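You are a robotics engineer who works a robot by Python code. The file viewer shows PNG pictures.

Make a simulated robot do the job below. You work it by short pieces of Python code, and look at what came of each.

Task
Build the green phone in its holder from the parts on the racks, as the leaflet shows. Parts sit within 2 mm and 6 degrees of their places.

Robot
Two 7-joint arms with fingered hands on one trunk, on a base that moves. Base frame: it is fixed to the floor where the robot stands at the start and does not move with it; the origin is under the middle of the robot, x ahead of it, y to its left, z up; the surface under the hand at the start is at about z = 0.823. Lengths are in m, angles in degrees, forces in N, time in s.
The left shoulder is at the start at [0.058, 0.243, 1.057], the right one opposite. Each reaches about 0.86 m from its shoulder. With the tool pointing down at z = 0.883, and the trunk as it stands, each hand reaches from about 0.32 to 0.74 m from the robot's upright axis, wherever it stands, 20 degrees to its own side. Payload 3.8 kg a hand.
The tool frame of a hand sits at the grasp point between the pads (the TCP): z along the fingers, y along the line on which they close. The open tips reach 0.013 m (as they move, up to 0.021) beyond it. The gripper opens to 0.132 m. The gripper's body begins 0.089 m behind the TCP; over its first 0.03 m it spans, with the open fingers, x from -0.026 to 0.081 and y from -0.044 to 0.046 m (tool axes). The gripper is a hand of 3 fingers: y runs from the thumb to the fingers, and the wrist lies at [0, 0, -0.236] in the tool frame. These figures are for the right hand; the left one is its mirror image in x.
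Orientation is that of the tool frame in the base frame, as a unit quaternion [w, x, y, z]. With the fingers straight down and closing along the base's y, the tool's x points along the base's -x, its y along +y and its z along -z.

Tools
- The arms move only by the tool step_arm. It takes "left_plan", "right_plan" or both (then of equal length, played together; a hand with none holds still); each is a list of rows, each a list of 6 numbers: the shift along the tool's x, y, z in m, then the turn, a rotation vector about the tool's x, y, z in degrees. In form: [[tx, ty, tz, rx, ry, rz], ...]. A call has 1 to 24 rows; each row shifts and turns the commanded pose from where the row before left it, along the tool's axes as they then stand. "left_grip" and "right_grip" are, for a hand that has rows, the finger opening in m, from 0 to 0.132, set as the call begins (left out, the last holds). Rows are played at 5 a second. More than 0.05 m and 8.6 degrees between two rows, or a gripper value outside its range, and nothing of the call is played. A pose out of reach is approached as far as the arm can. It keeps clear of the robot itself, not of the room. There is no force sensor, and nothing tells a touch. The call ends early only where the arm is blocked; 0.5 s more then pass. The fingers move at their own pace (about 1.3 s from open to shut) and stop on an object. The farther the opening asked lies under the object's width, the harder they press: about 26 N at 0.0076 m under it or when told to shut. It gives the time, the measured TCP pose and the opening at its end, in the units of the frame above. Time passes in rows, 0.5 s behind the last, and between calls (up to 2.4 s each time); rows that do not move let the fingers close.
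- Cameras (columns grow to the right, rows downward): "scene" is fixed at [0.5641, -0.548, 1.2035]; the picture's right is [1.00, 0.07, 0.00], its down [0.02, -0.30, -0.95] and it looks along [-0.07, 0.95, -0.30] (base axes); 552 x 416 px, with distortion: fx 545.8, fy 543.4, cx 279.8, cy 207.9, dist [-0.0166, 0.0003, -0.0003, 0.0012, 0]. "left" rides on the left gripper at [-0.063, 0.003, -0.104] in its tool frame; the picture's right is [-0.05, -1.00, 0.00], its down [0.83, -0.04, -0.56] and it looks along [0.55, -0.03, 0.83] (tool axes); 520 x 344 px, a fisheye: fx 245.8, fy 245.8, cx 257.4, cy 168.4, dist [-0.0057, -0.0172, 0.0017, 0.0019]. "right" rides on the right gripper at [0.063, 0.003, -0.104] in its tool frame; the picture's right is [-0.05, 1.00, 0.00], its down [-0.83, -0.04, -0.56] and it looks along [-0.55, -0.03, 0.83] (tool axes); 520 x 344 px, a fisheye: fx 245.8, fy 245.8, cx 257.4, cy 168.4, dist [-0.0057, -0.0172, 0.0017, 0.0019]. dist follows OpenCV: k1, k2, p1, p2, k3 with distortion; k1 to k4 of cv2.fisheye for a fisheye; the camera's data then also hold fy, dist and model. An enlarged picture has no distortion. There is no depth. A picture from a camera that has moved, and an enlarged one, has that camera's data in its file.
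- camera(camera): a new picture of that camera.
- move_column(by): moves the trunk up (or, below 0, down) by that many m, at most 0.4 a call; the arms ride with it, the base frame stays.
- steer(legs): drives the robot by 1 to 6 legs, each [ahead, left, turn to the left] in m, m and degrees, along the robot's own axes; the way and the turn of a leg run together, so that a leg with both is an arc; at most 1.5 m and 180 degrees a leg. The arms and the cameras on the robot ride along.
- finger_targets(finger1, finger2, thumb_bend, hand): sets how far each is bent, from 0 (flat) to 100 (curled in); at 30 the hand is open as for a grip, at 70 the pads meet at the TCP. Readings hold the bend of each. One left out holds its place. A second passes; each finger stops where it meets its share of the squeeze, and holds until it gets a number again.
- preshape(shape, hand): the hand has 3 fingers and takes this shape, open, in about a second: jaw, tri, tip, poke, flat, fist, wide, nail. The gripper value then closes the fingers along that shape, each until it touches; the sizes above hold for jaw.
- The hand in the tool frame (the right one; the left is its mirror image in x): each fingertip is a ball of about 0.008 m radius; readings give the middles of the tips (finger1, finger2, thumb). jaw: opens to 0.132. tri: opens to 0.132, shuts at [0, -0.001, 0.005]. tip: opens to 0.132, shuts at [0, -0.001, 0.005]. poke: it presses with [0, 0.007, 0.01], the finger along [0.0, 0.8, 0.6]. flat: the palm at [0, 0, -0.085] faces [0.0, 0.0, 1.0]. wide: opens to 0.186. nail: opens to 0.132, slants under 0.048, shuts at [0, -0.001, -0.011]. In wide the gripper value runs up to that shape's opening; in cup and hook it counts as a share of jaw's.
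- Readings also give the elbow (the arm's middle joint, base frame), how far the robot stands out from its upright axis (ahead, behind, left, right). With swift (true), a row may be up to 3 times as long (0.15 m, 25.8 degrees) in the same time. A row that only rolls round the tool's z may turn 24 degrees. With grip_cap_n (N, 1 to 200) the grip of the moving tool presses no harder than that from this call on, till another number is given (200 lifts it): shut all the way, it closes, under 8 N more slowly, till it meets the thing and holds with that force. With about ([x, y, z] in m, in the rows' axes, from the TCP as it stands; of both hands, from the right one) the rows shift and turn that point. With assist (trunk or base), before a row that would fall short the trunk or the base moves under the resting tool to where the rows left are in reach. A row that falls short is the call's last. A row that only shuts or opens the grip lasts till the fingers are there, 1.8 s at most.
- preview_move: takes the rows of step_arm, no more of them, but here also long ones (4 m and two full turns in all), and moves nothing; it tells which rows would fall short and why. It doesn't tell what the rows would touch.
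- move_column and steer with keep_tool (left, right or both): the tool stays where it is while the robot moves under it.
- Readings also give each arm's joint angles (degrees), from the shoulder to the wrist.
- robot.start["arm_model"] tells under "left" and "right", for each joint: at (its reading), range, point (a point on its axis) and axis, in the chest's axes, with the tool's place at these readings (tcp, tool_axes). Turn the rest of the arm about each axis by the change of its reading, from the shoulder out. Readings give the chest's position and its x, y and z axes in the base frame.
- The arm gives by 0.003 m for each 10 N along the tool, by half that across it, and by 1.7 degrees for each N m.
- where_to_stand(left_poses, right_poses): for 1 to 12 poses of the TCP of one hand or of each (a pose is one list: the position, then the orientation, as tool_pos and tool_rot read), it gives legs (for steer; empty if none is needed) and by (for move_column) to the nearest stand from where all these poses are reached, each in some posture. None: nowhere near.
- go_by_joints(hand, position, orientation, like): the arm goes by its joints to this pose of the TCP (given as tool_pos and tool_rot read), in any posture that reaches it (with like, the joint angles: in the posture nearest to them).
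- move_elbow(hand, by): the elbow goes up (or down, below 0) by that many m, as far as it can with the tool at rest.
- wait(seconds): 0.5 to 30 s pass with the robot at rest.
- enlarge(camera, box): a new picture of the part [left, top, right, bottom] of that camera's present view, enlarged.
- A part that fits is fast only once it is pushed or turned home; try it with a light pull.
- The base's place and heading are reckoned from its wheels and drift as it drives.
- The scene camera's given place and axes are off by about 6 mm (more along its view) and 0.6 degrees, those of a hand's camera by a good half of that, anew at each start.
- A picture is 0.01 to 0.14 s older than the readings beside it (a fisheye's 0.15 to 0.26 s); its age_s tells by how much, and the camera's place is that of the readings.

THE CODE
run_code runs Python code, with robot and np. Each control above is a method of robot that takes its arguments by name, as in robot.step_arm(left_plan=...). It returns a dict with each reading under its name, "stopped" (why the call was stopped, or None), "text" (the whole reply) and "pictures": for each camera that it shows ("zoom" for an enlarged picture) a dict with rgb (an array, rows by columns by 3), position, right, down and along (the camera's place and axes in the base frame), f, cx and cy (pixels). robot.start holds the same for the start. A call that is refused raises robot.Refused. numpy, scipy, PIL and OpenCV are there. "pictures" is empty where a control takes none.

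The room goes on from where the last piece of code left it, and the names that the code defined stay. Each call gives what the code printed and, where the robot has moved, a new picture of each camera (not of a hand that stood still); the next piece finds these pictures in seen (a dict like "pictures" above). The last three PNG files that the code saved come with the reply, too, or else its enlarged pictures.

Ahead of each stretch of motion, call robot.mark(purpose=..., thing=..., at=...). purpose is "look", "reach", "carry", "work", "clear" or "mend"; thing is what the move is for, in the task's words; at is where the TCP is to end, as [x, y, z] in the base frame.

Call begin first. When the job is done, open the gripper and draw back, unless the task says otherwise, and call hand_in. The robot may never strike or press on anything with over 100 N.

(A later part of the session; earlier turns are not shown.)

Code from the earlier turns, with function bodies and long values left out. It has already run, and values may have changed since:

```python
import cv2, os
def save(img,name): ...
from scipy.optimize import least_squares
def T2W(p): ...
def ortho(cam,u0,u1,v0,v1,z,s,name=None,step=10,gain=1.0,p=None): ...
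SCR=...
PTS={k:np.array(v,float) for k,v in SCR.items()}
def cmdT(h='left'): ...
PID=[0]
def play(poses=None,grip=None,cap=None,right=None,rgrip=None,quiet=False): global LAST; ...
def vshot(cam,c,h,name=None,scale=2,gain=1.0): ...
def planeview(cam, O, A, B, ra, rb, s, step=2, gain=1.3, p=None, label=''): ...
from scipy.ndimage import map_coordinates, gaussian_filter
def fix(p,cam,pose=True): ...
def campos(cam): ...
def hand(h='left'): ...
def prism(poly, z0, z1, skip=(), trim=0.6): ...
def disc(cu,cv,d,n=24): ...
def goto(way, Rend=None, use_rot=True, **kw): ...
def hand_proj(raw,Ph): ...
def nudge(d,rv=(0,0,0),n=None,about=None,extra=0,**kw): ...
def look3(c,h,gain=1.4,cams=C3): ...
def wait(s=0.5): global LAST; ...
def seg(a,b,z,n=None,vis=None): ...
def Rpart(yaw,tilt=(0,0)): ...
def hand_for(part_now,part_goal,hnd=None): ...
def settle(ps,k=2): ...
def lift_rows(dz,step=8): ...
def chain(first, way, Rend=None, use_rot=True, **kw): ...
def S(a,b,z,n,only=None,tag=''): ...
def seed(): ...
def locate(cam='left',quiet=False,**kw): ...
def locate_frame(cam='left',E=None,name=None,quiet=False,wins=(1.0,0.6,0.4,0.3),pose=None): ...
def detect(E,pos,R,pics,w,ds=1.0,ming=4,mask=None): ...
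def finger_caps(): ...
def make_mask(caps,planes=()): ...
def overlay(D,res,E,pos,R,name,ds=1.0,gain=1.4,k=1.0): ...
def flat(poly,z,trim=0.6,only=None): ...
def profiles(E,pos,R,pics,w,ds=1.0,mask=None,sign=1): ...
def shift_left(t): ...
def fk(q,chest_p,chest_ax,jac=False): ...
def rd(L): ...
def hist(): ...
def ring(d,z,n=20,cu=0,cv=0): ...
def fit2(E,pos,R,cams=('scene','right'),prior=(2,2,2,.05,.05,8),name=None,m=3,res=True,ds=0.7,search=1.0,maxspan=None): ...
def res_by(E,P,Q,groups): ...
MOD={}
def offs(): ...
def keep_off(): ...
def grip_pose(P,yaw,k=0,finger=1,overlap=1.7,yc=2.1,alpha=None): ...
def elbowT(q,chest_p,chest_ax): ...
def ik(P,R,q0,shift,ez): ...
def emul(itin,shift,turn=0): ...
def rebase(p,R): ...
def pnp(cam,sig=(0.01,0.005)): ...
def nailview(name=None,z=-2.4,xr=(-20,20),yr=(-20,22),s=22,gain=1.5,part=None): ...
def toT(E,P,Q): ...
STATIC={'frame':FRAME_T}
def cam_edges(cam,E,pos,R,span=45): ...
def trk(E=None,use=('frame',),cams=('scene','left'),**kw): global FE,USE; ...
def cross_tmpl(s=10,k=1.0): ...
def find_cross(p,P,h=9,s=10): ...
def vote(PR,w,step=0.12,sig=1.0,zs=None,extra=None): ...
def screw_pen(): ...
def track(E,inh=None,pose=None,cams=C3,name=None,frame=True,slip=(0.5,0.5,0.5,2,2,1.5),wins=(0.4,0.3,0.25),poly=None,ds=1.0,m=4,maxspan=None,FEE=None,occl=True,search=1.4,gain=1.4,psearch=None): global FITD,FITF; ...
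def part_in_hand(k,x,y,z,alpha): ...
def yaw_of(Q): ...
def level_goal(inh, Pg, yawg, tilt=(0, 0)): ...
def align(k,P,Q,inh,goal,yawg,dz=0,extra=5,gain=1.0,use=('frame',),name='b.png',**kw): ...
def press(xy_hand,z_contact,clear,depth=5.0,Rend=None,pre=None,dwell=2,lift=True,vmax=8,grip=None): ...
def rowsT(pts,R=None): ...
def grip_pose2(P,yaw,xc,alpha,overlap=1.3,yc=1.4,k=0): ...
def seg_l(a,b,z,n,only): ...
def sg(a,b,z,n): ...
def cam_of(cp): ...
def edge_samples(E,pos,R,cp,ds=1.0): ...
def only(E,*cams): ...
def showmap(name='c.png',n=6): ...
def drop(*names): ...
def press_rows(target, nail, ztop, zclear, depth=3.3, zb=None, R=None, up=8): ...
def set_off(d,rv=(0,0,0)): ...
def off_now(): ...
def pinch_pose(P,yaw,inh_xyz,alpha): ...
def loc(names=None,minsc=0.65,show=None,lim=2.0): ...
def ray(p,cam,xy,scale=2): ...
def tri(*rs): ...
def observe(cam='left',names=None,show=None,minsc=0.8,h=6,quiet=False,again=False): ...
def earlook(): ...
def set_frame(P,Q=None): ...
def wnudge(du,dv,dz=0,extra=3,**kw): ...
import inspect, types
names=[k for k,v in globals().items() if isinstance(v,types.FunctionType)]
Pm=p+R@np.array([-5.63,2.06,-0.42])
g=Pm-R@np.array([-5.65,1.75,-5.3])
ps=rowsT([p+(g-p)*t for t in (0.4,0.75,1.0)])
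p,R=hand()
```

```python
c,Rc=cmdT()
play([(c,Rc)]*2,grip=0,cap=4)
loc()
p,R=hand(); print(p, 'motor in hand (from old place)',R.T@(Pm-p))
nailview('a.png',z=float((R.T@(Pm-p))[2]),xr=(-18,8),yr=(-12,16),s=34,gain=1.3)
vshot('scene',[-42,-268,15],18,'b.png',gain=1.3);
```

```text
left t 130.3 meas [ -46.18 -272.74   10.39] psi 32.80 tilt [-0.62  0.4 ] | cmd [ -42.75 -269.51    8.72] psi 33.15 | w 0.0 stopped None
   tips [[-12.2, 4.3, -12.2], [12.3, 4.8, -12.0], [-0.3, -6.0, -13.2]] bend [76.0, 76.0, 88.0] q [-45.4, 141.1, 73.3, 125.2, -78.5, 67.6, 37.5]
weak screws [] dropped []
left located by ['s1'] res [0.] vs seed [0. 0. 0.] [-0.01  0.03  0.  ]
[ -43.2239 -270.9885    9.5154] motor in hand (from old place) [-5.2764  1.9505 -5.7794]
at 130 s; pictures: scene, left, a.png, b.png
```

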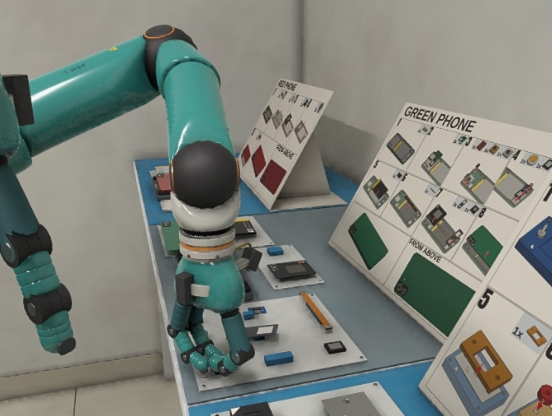

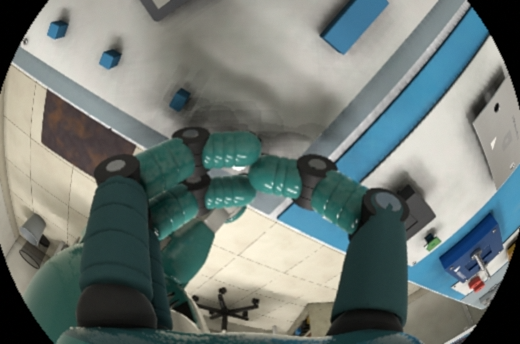

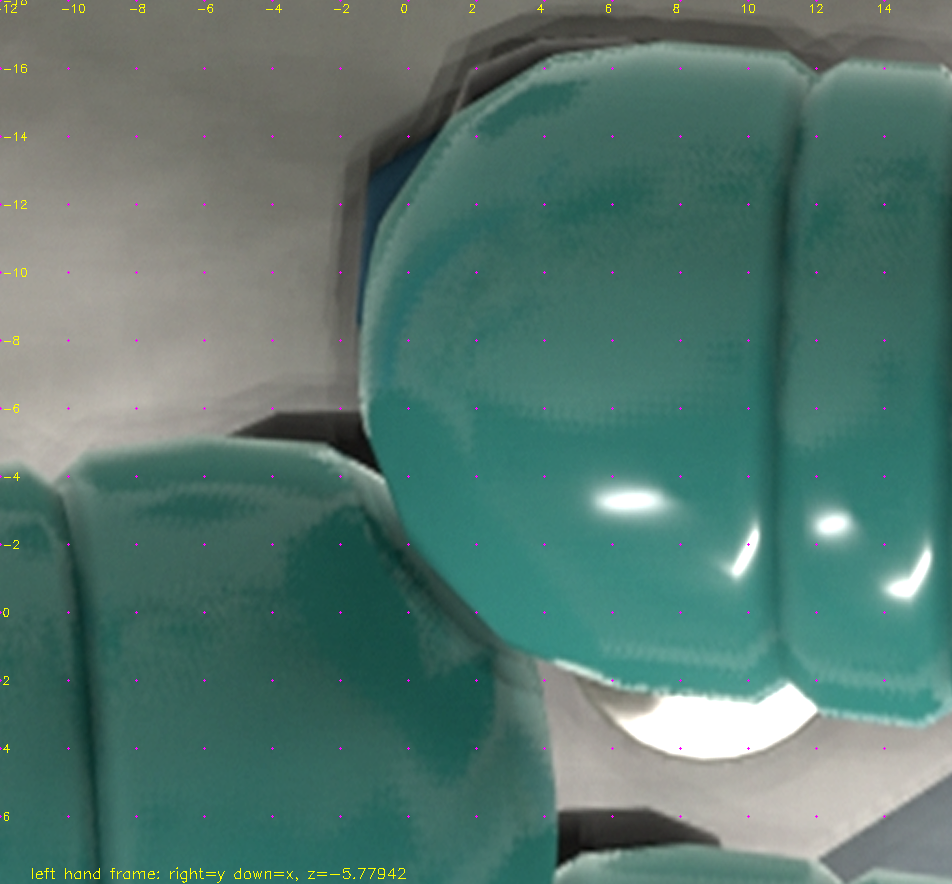

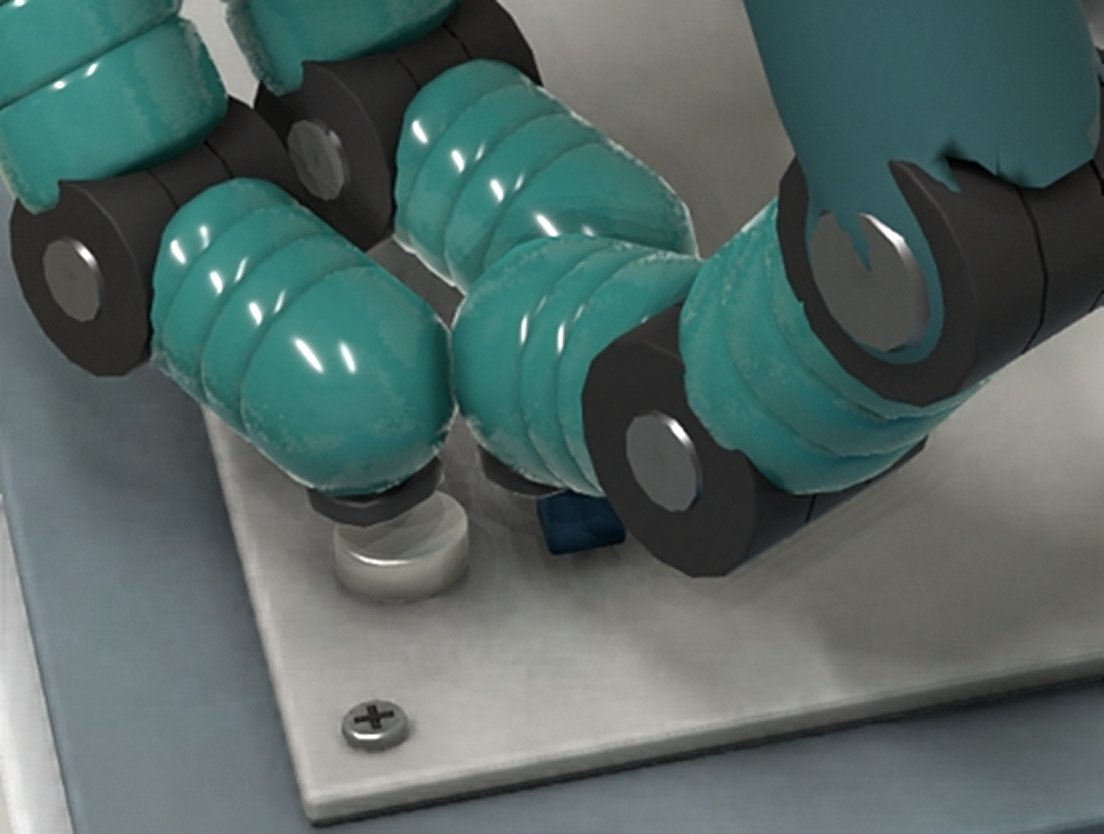

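```python
locate('right',True)
p1,im=vshot('scene',[-55,-265,5],14,'a.png',gain=1.3)
try:
    p2,im=vshot('right',[-55,-265,5],25,'b.png',gain=1.3)
except Exception as e: print(e)
p3,im=vshot('left',[-55,-265,5],16,'c.png',gain=1.0)
print(campos('right'),campos('left'),hand('right'))
```

```text
[-265.9164 -503.6894  330.8241] [   7.856  -233.5843  113.8465] (array([-213.9337, -467.5017,  226.5098]), array([[-0.784 , -0.6208,  0.0033],
       [-0.6208,  0.784 , -0.0023],
       [-0.0011, -0.0038, -1.    ]]))
at 130 s; pictures: a.png, b.png, c.png
```

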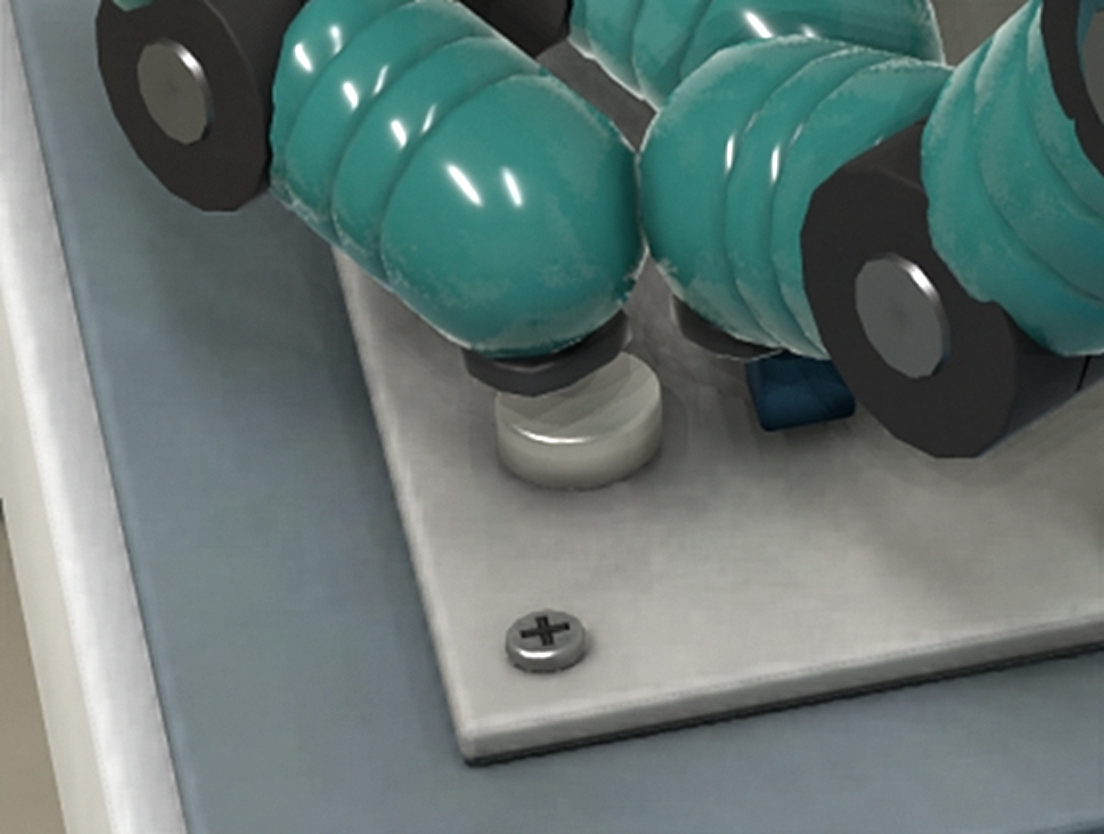

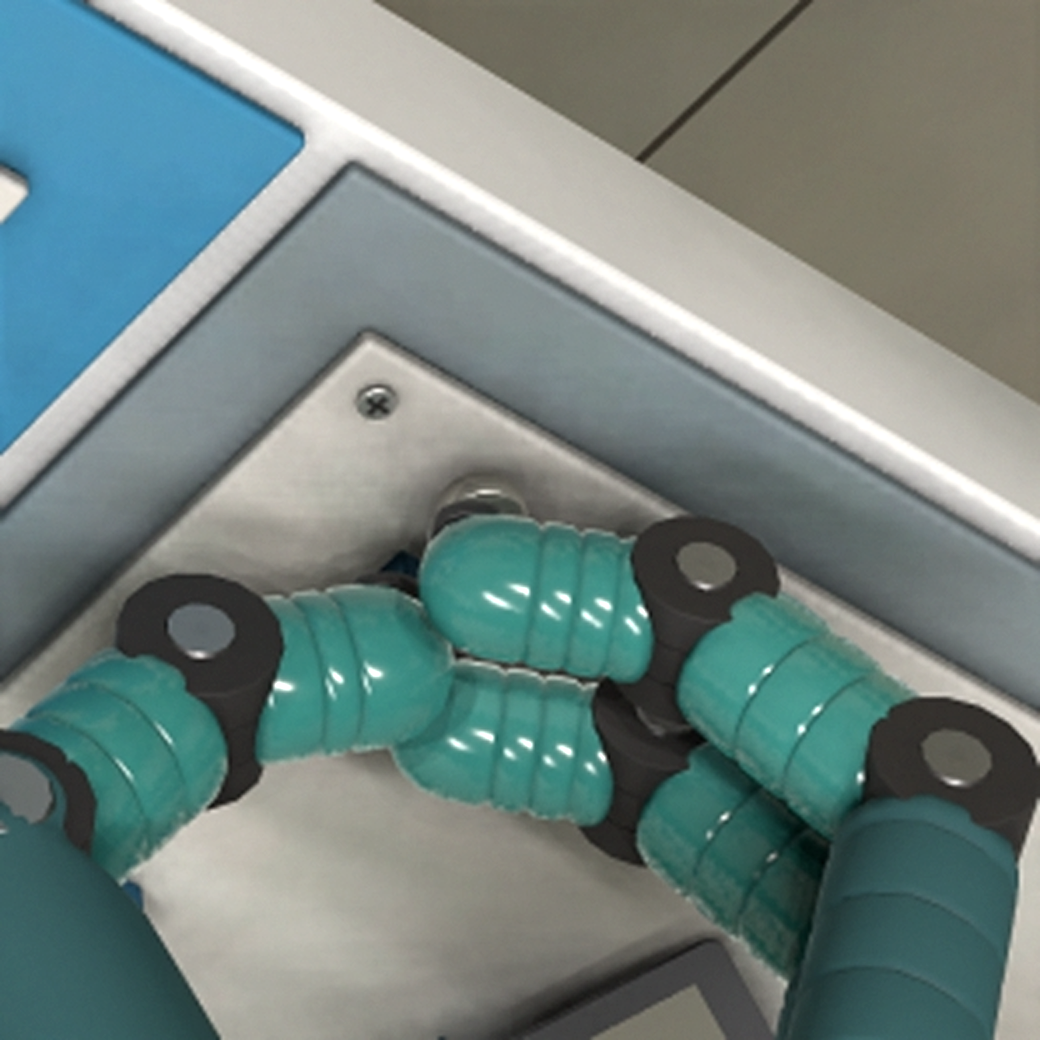

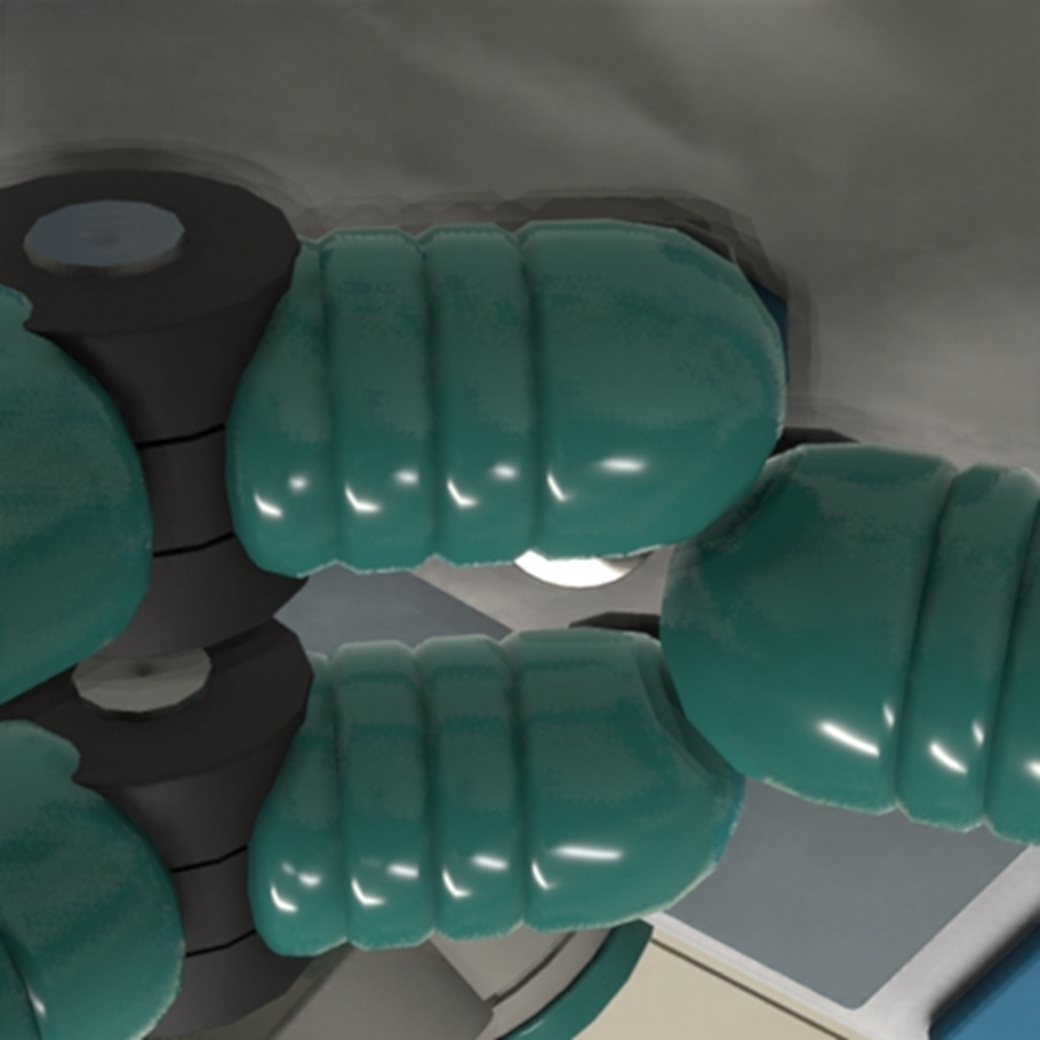

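```python
print({k:v.round(1) for k,v in PTS.items() if k in SCR})
p1,im=vshot('scene',[-55,-265,5],14,None,gain=1.3)
q=fix(p1,'scene')
def hitT(p,cam,xy,z,scale=2):
    o,d=ray(p,cam,xy,scale); return o+d*(z-o[2])/d[2]
for xy,z in [((497,410),6.3),((662,395),6.3),((575,442),6.3),((575,489),2.9),((545,630),4.4)]:
    print(xy,hitT(p1,'scene',xy,z).round(2))
del STATIC['motor']
```

```text
{'s1': array([ -58.8, -108.1,    4. ]), 's2': array([ -58.5, -286.2,    4. ]), 's3': array([ 137.5, -285.8,    4. ]), 's4': array([ 137.2, -107.8,    4. ]), 'm1': array([ 93.1, -63.9,   4. ]), 'm2': array([167.1, -63.7,   4. ]), 'm3': array([166.8,  99.3,   4. ]), 'm4': array([92.8, 99.1,  4. ]), 'b1': array([-57.2, 120.9,   4. ]), 'b2': array([136.8, 121.2,   4. ]), 'b3': array([136.5, 289.3,   4. ]), 'b4': array([-57.6, 289.1,   4. ]), 'h1': array([  0.2, -88. ,  15.2]), 'h2': array([-0.2, 88. , 15.2])}
(497, 410) [ -58.28 -266.8     6.3 ]
(662, 395) [ -48.42 -268.24    6.3 ]
(575, 442) [ -54.27 -271.43    6.3 ]
(575, 489) [ -54.4  -271.27    2.9 ]
(545, 630) [ -58.61 -286.64    4.4 ]
at 130 s; pictures: 2633_zoom.png
```

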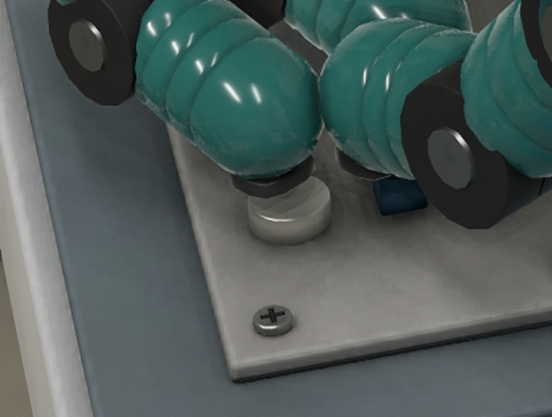

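```python
def toast(H,d,mu,gap=0.0,push=None,D=10.,t=3.4,postw=5.,T=0.45,damp=1.0,dt=2e-5):
    # 2-D disc section tipping over a post edge at x=0 (post x in [-postw,0], top at H); mm, s, unit mass
    g=9810.; I=D*D/16+t*t/12
    x,z,th=d,H+t/2+gap,0.; vx=(push or 0.); vz=w=0.
    k=4e5; b=2*np.sqrt(k)*damp*0.5
    import math
    cs=[(-D/2,-t/2),(D/2,-t/2),(D/2,t/2),(-D/2,t/2)]
    for i in range(int(T/dt)):
        c,s=math.cos(th),math.sin(th); Fx=0;Fz=-g;M=0; C=[]
        for a,e in cs:
            rx,rz=c*a-s*e,s*a+c*e; px,pz=x+rx,z+rz
            if pz<0: C.append((rx,rz,0,1,-pz))
            if -postw<px<0 and pz<H:
                if H-pz<-px: C.append((rx,rz,0,1,H-pz))
                else: C.append((rx,rz,1,0,-px))
        for px in (0,-postw):
            rx,rz=px-x,H-z; a,e=c*rx+s*rz,-s*rx+c*rz
            if abs(a)<D/2 and abs(e)<t/2:
                if D/2-abs(a)<t/2-abs(e): sg_=-math.copysign(1,a); C.append((rx,rz,sg_*c,sg_*s,D/2-abs(a)))
                else: sg_=-math.copysign(1,e); C.append((rx,rz,-sg_*s,sg_*c,t/2-abs(e)))
        for rx,rz,nx,nz,pen in C:
            ux,uz=vx-w*rz,vz+w*rx; vn=ux*nx+uz*nz; vt=-ux*nz+uz*nx
            N=max(0,k*pen-b*vn); Ft=-max(-mu*N,min(mu*N,vt*8000))
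            fx,fz=N*nx-Ft*nz,N*nz+Ft*nx; Fx+=fx;Fz+=fz;M+=rx*fz-rz*fx
        vx+=Fx*dt;vz+=Fz*dt;w+=M/I*dt; x+=vx*dt;z+=vz*dt;th+=w*dt
        if push and abs(th)<0.05: vx=max(vx,push)
    return round(-math.degrees(th)),round(x,1)
import time; t0=time.time()
for mu in (0.3,0.6,1.0):
    print('mu',mu,[(d,toast(9,d,mu,dt=4e-5)) for d in (0.2,0.6,1.2,2,3,4)])
    print('   gap1',[(d,toast(9,d,mu,gap=1,dt=4e-5)) for d in (0.2,0.6,1.2,2,3,4)])
    print('   push',[(v,toast(9,-0.1,mu,push=v,dt=4e-5)) for v in (5,20,50)])
print(time.time()-t0)
```

```text
mu 0.3 [(0.2, (90, np.float64(2.9))), (0.6, (90, np.float64(2.7))), (1.2, (180, np.float64(9.8))), (2, (180, np.float64(11.9))), (3, (180, np.float64(12.8))), (4, (54, np.float64(4.3)))]
   gap1 [(0.2, (90, np.float64(2.7))), (0.6, (90, np.float64(2.5))), (1.2, (180, np.float64(10.0))), (2, (180, np.float64(12.0))), (3, (180, np.float64(12.6))), (4, (56, np.float64(4.2)))]
   push [(5, (180, np.float64(11.6))), (20, (180, np.float64(10.2))), (50, (90, np.float64(2.5)))]
mu 0.6 [(0.2, (180, np.float64(8.4))), (0.6, (180, np.float64(8.5))), (1.2, (90, np.float64(2.4))), (2, (180, np.float64(10.9))), (3, (180, np.float64(12.7))), (4, (54, np.float64(4.3)))]
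   gap1 [(0.2, (180, np.float64(8.4))), (0.6, (180, np.float64(8.4))), (1.2, (90, np.float64(2.5))), (2, (180, np.float64(11.4))), (3, (180, np.float64(13.2))), (4, (52, np.float64(4.4)))]
   push [(5, (180, np.float64(8.5))), (20, (180, np.float64(8.4))), (50, (180, np.float64(8.4)))]
mu 1.0 [(0.2, (180, np.float64(8.6))), (0.6, (180, np.float64(8.5))), (1.2, (90, np.float64(2.0))), (2, (180, np.float64(10.4))), (3, (180, np.float64(12.4))), (4, (55, np.float64(4.3)))]
   gap1 [(0.2, (180, np.float64(8.6))), (0.6, (180, np.float64(8.5))), (1.2, (180, np.float64(8.9))), (2, (180, np.float64(10.8))), (3, (180, np.float64(13.0))), (4, (52, np.float64(4.4)))]
   push [(5, (180, np.float64(8.6))), (20, (180, np.float64(8.6))), (50, (180, np.float64(8.6)))]
3.2319343090057373
at 130 s; pictures: none, as the robot has not moved
```

```python
MOD['motor']=prism(disc(0,0,9.9,20),-3.15,-0.25,trim=0.3)
MOD['motop']=ring(9.3,0.0)
Pm=np.array([-53.4,-266.6,6.3])
p,R=hand(); g=Pm-R@np.array([-5.7,1.6,-5.9]); print(g)
robot.mark(purpose='mend',thing='round motor',at=T2W(g).tolist())
ps=goto([[g[0],g[1],p[2]+0.5],g],n=7,rnd=3,use_rot=False) if False else rowsT([[*(p[:2]+(g[:2]-p[:2])*t),p[2]+0.6] for t in (0.15,0.45,0.8,1.0)]+[[g[0],g[1],z] for z in (7,3.8,1.6,g[2])])
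play(settle(ps,3),grip=9,cap=200)
loc()
p,R=hand(); print(p, 'motor in hand (from old place)',R.T@(Pm-p))
nailview('a.png',z=float((R.T@(Pm-p))[2]),xr=(-18,8),yr=(-12,16),s=34,gain=1.1)
vshot('scene',[-53,-268,8],16,'b.png',gain=1.3);
```

```text
[ -57.3208 -271.0485    0.4095]
left t 132.6 meas [ -59.24 -272.51    2.59] psi 32.80 tilt [-0.62  0.4 ] | cmd [ -56.84 -269.57   -0.39] psi 33.15 | w 0.0081 stopped None
   tips [[-12.4, 11.5, -11.3], [12.3, 11.4, -10.6], [-0.8, -13.3, -11.7]] bend [73.0, 72.0, 58.0] q [-45.4, 141.7, 72.2, 127.9, -80.2, 66.1, 40.7]
weak screws [] dropped []
left located by ['s1'] res [0.] vs seed [-0.02  0.03  0.  ] [-0.23 -0.04 -0.53]
[ -57.1996 -270.5973    0.8096] motor in hand (from old place) [-5.3552  1.2913 -5.4968]
at 133 s; pictures: scene, left, a.png, b.png
```

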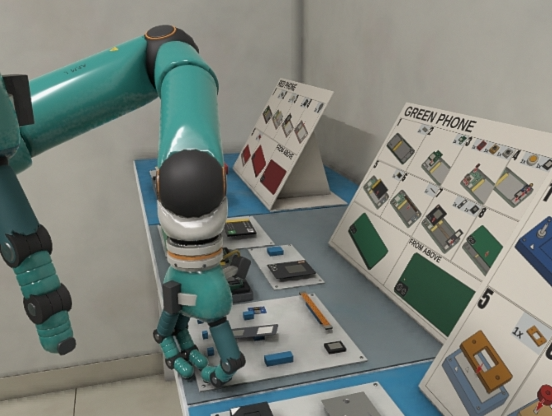

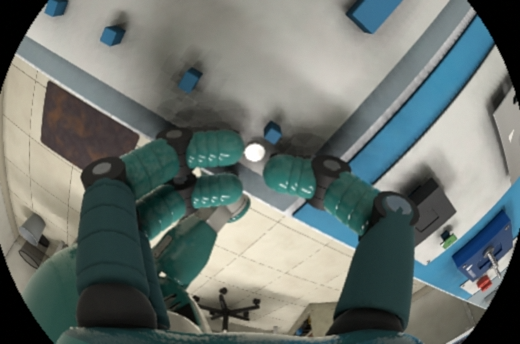

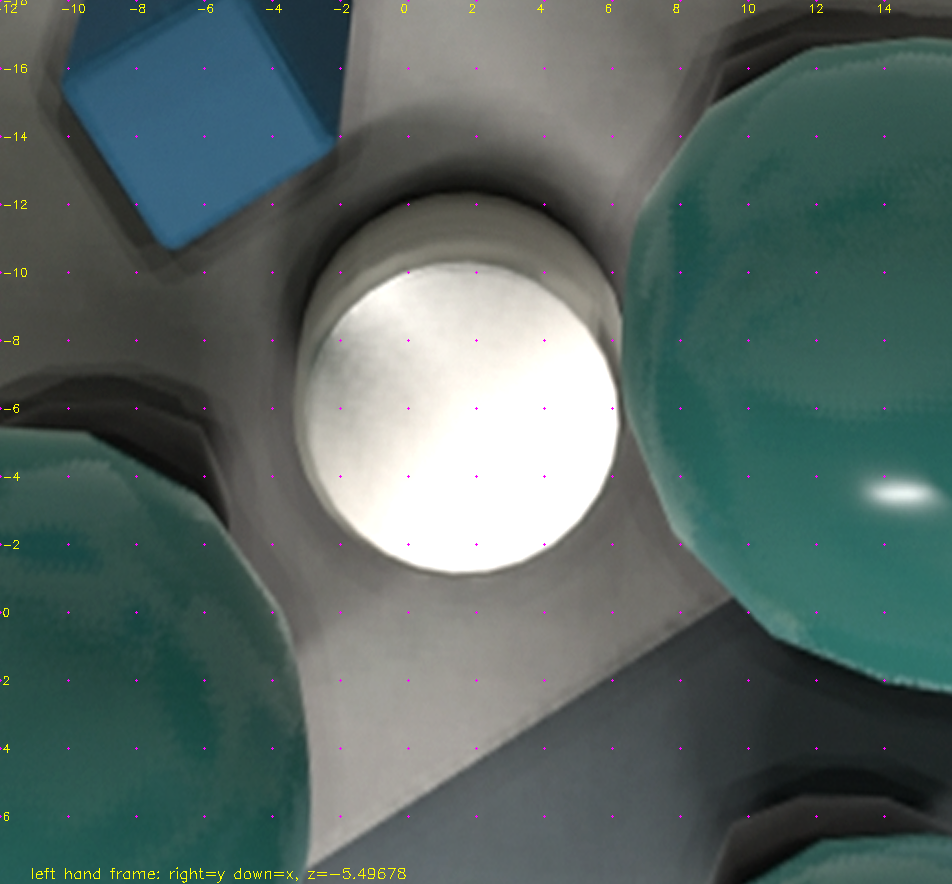

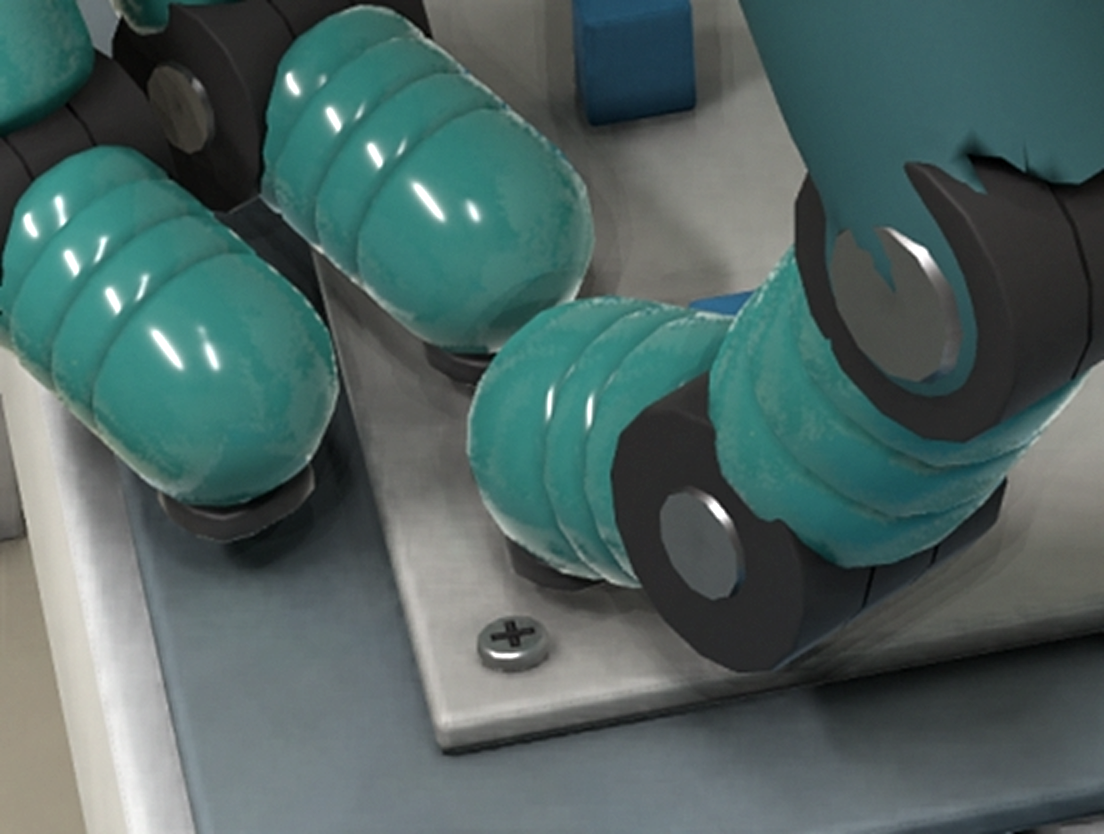

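```python
def disc_in_hand(z=-5.5,x0=(-5.7,1.6),name='a.png',D=9.2):
    p,R=hand(); ex,ey,ez=R.T; s=30; xr=(-18,8); yr=(-12,16)
    im=planeview('left',p+ez*z,ey,ex,yr,xr,s,step=200,gain=1.0)
    g=gaussian_filter(im.astype(float),(1.5,1.5,0)); teal=(g[...,1]-g[...,0])>25
    from scipy.ndimage import binary_dilation
    teal=binary_dilation(teal,iterations=8); L=g.mean(2)
    c=np.array(x0,float); r=D/2
    for w in (1.5,0.6,0.3):
        pts=[]
        for a in np.radians(np.arange(0,360,6)):
            t=np.arange(r-w,r+w,0.02); X=c[0]+t*np.cos(a); Y=c[1]+t*np.sin(a)
            I=[(X-xr[0])*s-.5,(Y-yr[0])*s-.5]
            if map_coordinates(teal.astype(float),I,order=0,mode='nearest').any(): continue
            pr=map_coordinates(L,I,order=1,mode='nearest'); d=-np.gradient(pr); j=d.argmax()
            if d[j]>1.2: pts.append((X[j],Y[j]))
        pts=np.array(pts)
        if len(pts)<8: print('disc not found'); break
        sol=least_squares(lambda x:np.r_[(np.hypot(*(pts-x[:2]).T)-x[2])/0.05,(x[2]-D/2)/0.05],[*c,r],loss='cauchy'); c,r=sol.x[:2],sol.x[2]
    im2=nailview(None,z=z,xr=xr,yr=yr,s=s,gain=1.0)
    cv2.circle(im2,(int((c[1]-yr[0])*s),int((c[0]-xr[0])*s)),int(r*s),(255,0,0),1)
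    # ball fronts
    gg=(g[...,1]-g[...,0])>25; f1=gg[int(4*s):int(15*s),int((c[1]-yr[0])*s):]; th=gg[int(17*s):int(26*s),:int((c[1]+4-yr[0])*s)]
    if name: save(im2,name)
    print('disc in hand',c.round(2),'D %.2f'%(2*r),len(pts)); return c
disc_in_hand(name='c.png')
c,Rc=cmdT()
play([(c,Rc)]*2,grip=4.5,cap=2)
seed(); disc_in_hand()
```

```text
disc in hand [-5.71  1.59] D 9.12 57
left t 133.3 meas [ -59.11 -272.45    2.69] psi 32.80 tilt [-0.62  0.4 ] | cmd [ -56.84 -269.57   -0.39] psi 33.15 | w 0.0074 stopped None
   tips [[-12.1, 10.9, -11.3], [12.0, 11.4, -11.0], [0.6, -12.1, -13.4]] bend [73.0, 73.0, 89.0] q [-45.4, 141.7, 72.2, 127.9, -80.2, 66.1, 40.7]
disc in hand [-5.71  1.62] D 9.11 50
at 133 s; pictures: scene, c.png, a.png
```

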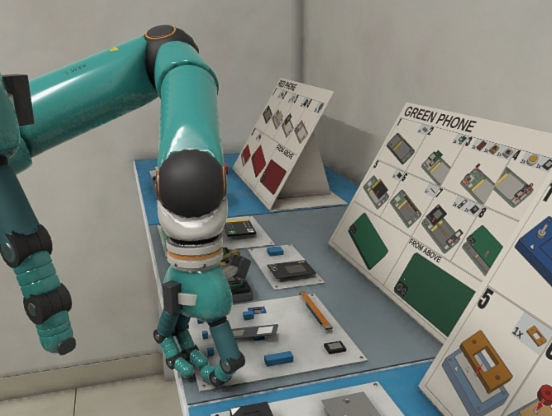

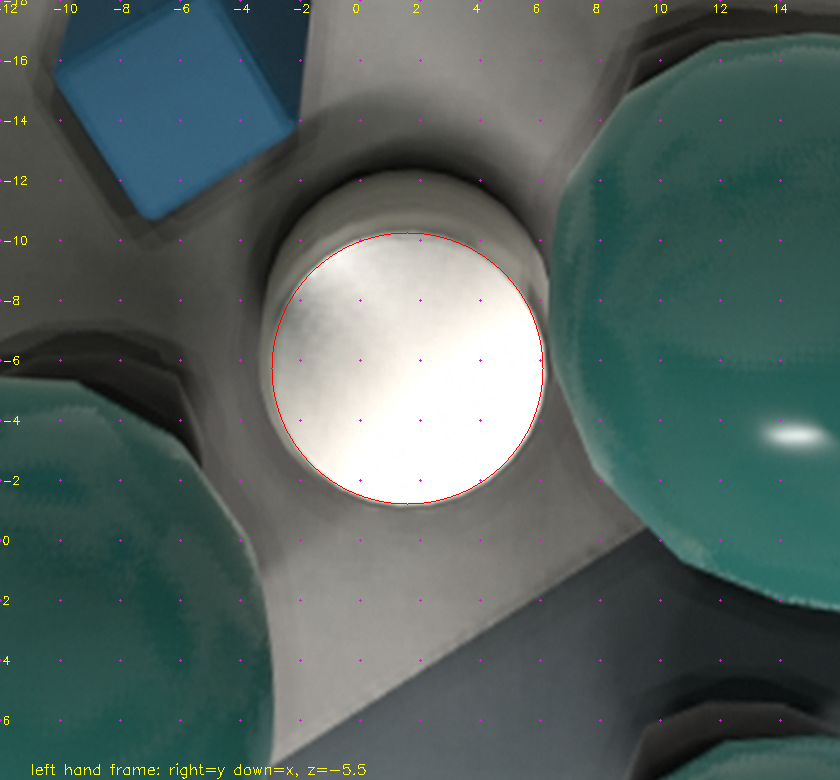

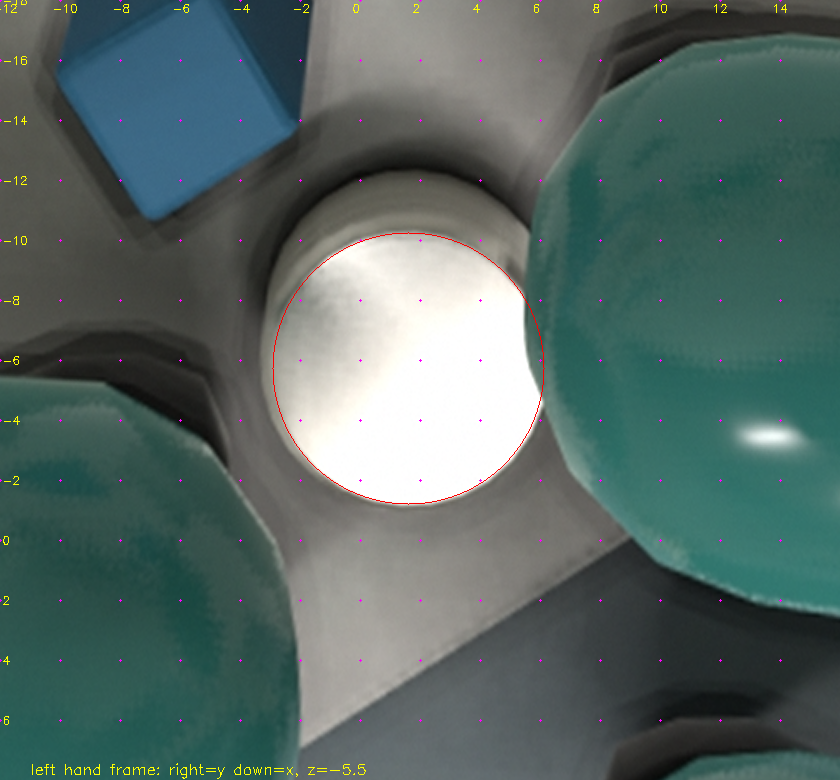

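```python
wait(0.5); seed(); disc_in_hand()
```

```text
left t 133.8 meas [ -59.11 -272.45    2.69] psi 32.80 tilt [-0.62  0.4 ] | cmd [ -56.84 -269.57   -0.39] psi 33.15 | w 0.0072 stopped None
   tips [[-12.1, 10.9, -11.3], [12.0, 11.4, -11.0], [0.6, -12.1, -13.4]] bend [73.0, 73.0, 89.0] q [-45.4, 141.7, 72.2, 127.9, -80.2, 66.1, 40.7]
disc in hand [-5.68  1.6 ] D 9.10 50
at 134 s; pictures: scene, a.png
```

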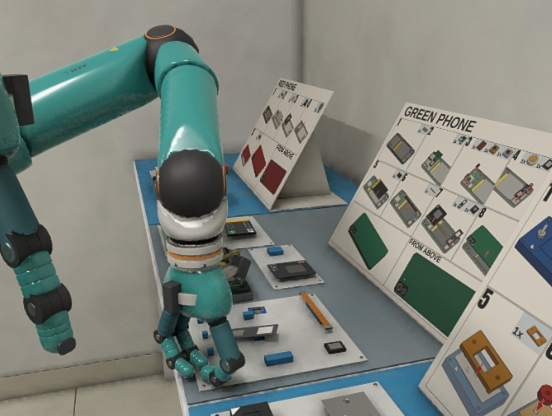

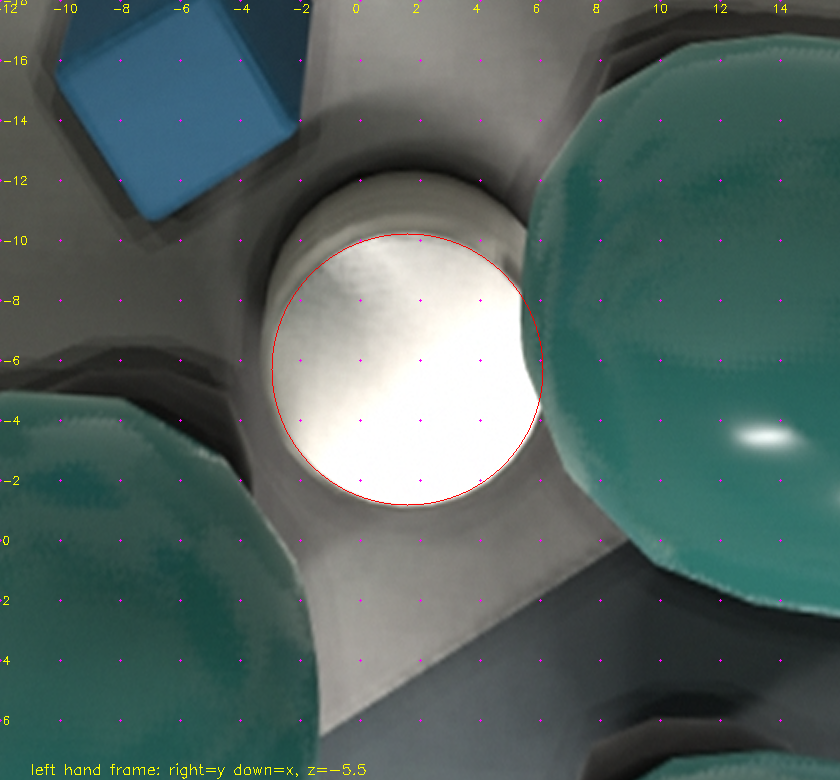

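```python
c,Rc=cmdT()
play([(c,Rc)]*1,grip=0,cap=1.5)
seed(); disc_in_hand(name='a.png')
```

```text
left t 134.7 meas [ -59.11 -272.45    2.69] psi 32.80 tilt [-0.62  0.4 ] | cmd [ -56.84 -269.57   -0.39] psi 33.15 | w 0.0029 stopped None
   tips [[-11.8, 9.8, -9.9], [11.7, 7.5, -11.4], [-0.3, -11.3, -11.7]] bend [73.0, 75.0, 88.0] q [-45.4, 141.7, 72.2, 127.9, -80.2, 66.1, 40.7]
disc in hand [-5.44  1.18] D 9.22 45
at 135 s; pictures: scene, left, a.png
```

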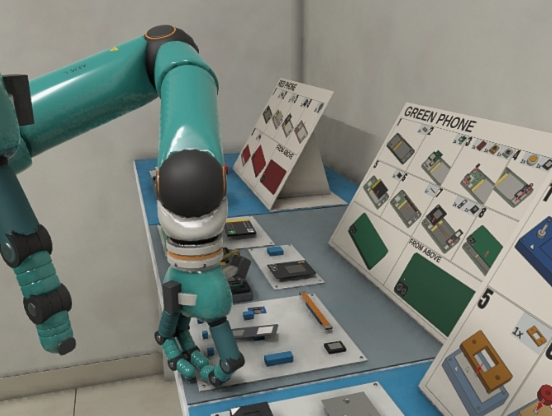

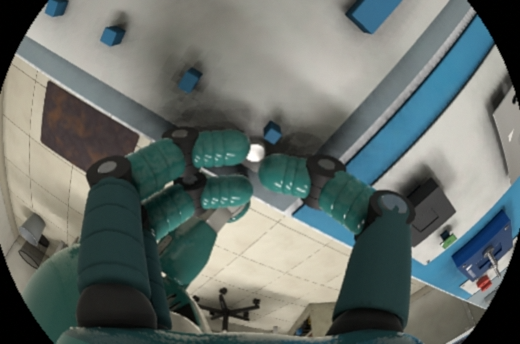

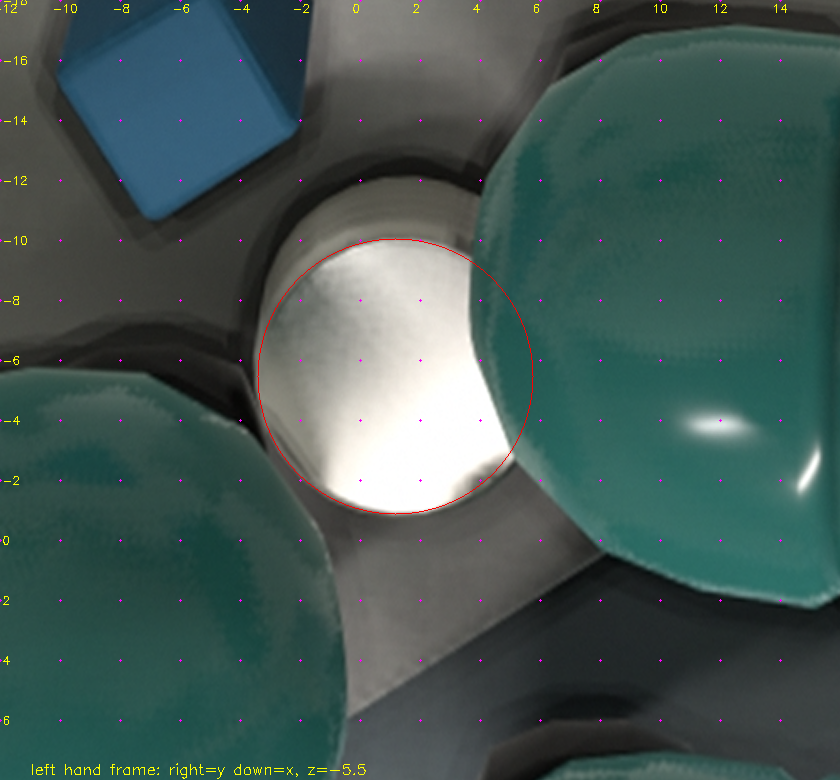

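```python
PID[0]+=1; seed(); disc_in_hand(x0=(-5.4,1.2),name='a.png')
wait(0.5); seed(); disc_in_hand(x0=(-5.4,1.2),name='b.png')
```

```text
disc in hand [-5.44  1.17] D 9.21 44
left t 135.2 meas [ -59.2  -272.42    2.59] psi 32.80 tilt [-0.62  0.4 ] | cmd [ -56.84 -269.57   -0.39] psi 33.15 | w 0.0029 stopped None
   tips [[-11.8, 9.8, -9.9], [11.7, 7.5, -11.4], [-0.3, -11.3, -11.7]] bend [73.0, 75.0, 88.0] q [-45.4, 141.7, 72.2, 127.9, -80.2, 66.1, 40.7]
disc in hand [-5.25  1.67] D 9.19 43
at 135 s; pictures: scene, a.png, b.png
```

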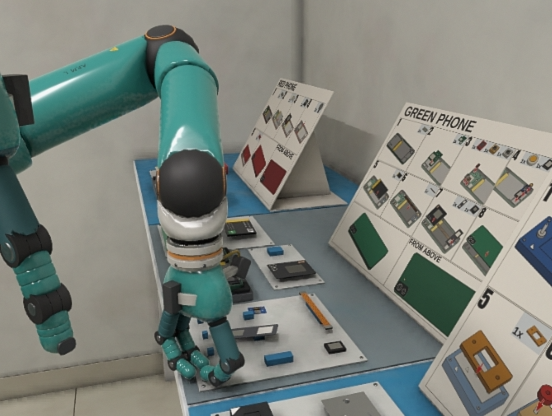

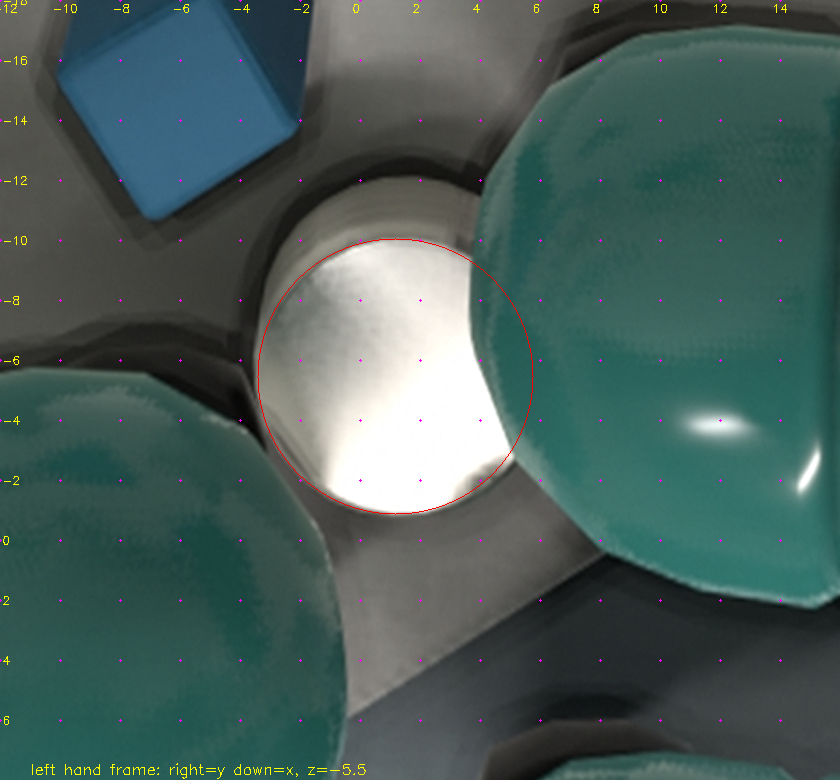

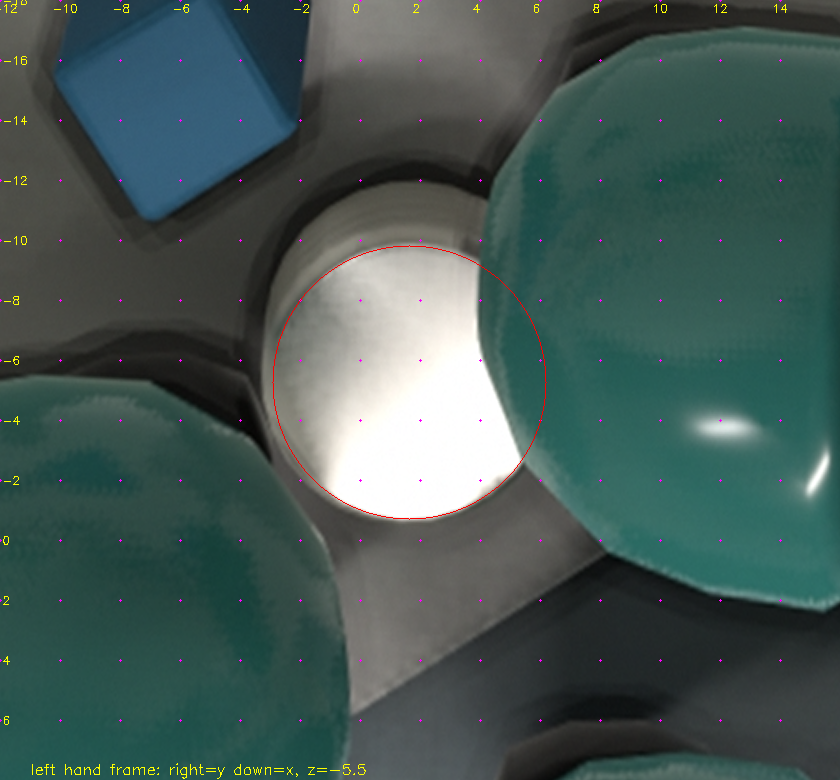

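```python
wait(1.0); seed(); disc_in_hand(x0=(-5.2,1.7),name='b.png')
```

```text
left t 136.2 meas [ -59.11 -272.45    2.69] psi 32.80 tilt [-0.62  0.4 ] | cmd [ -56.84 -269.57   -0.39] psi 33.15 | w 0.0029 stopped None
   tips [[-11.8, 9.8, -9.9], [11.7, 7.5, -11.4], [-0.3, -11.3, -11.7]] bend [73.0, 75.0, 88.0] q [-45.4, 141.7, 72.2, 127.9, -80.2, 66.1, 40.7]
disc in hand [-5.27  1.67] D 9.18 44
at 136 s; pictures: scene, b.png
```

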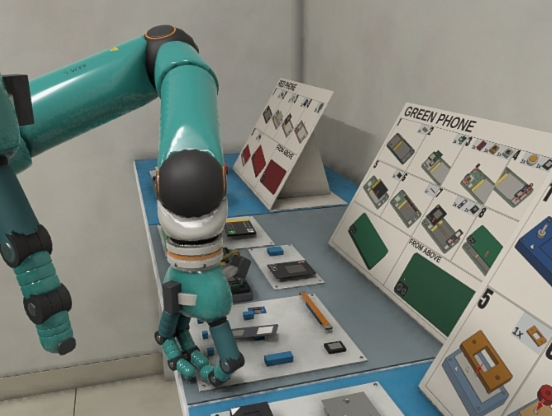

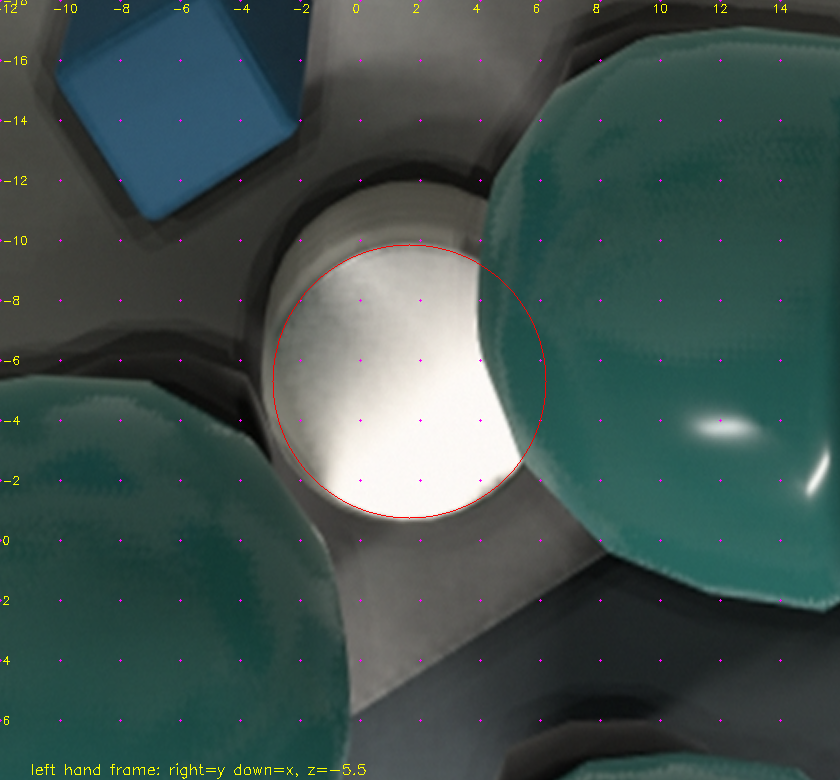

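```python
loc()
p,im=ortho('left',10,70,-285,-245,11.9,16,'a.png',step=5,gain=1.3)
p,im=ortho('scene',10,70,-285,-245,11.9,16,'b.png',step=5,gain=1.1)
p,im=ortho('scene',-70,80,-300,-160,2.9,6,'c.png',step=10,gain=1.1)
```

```text
weak screws [] dropped []
left located by ['s1'] res [0.] vs seed [-0.  0. -0.] [-0.01 -0.02 -0.04]
at 136 s; pictures: a.png, b.png, c.png
```

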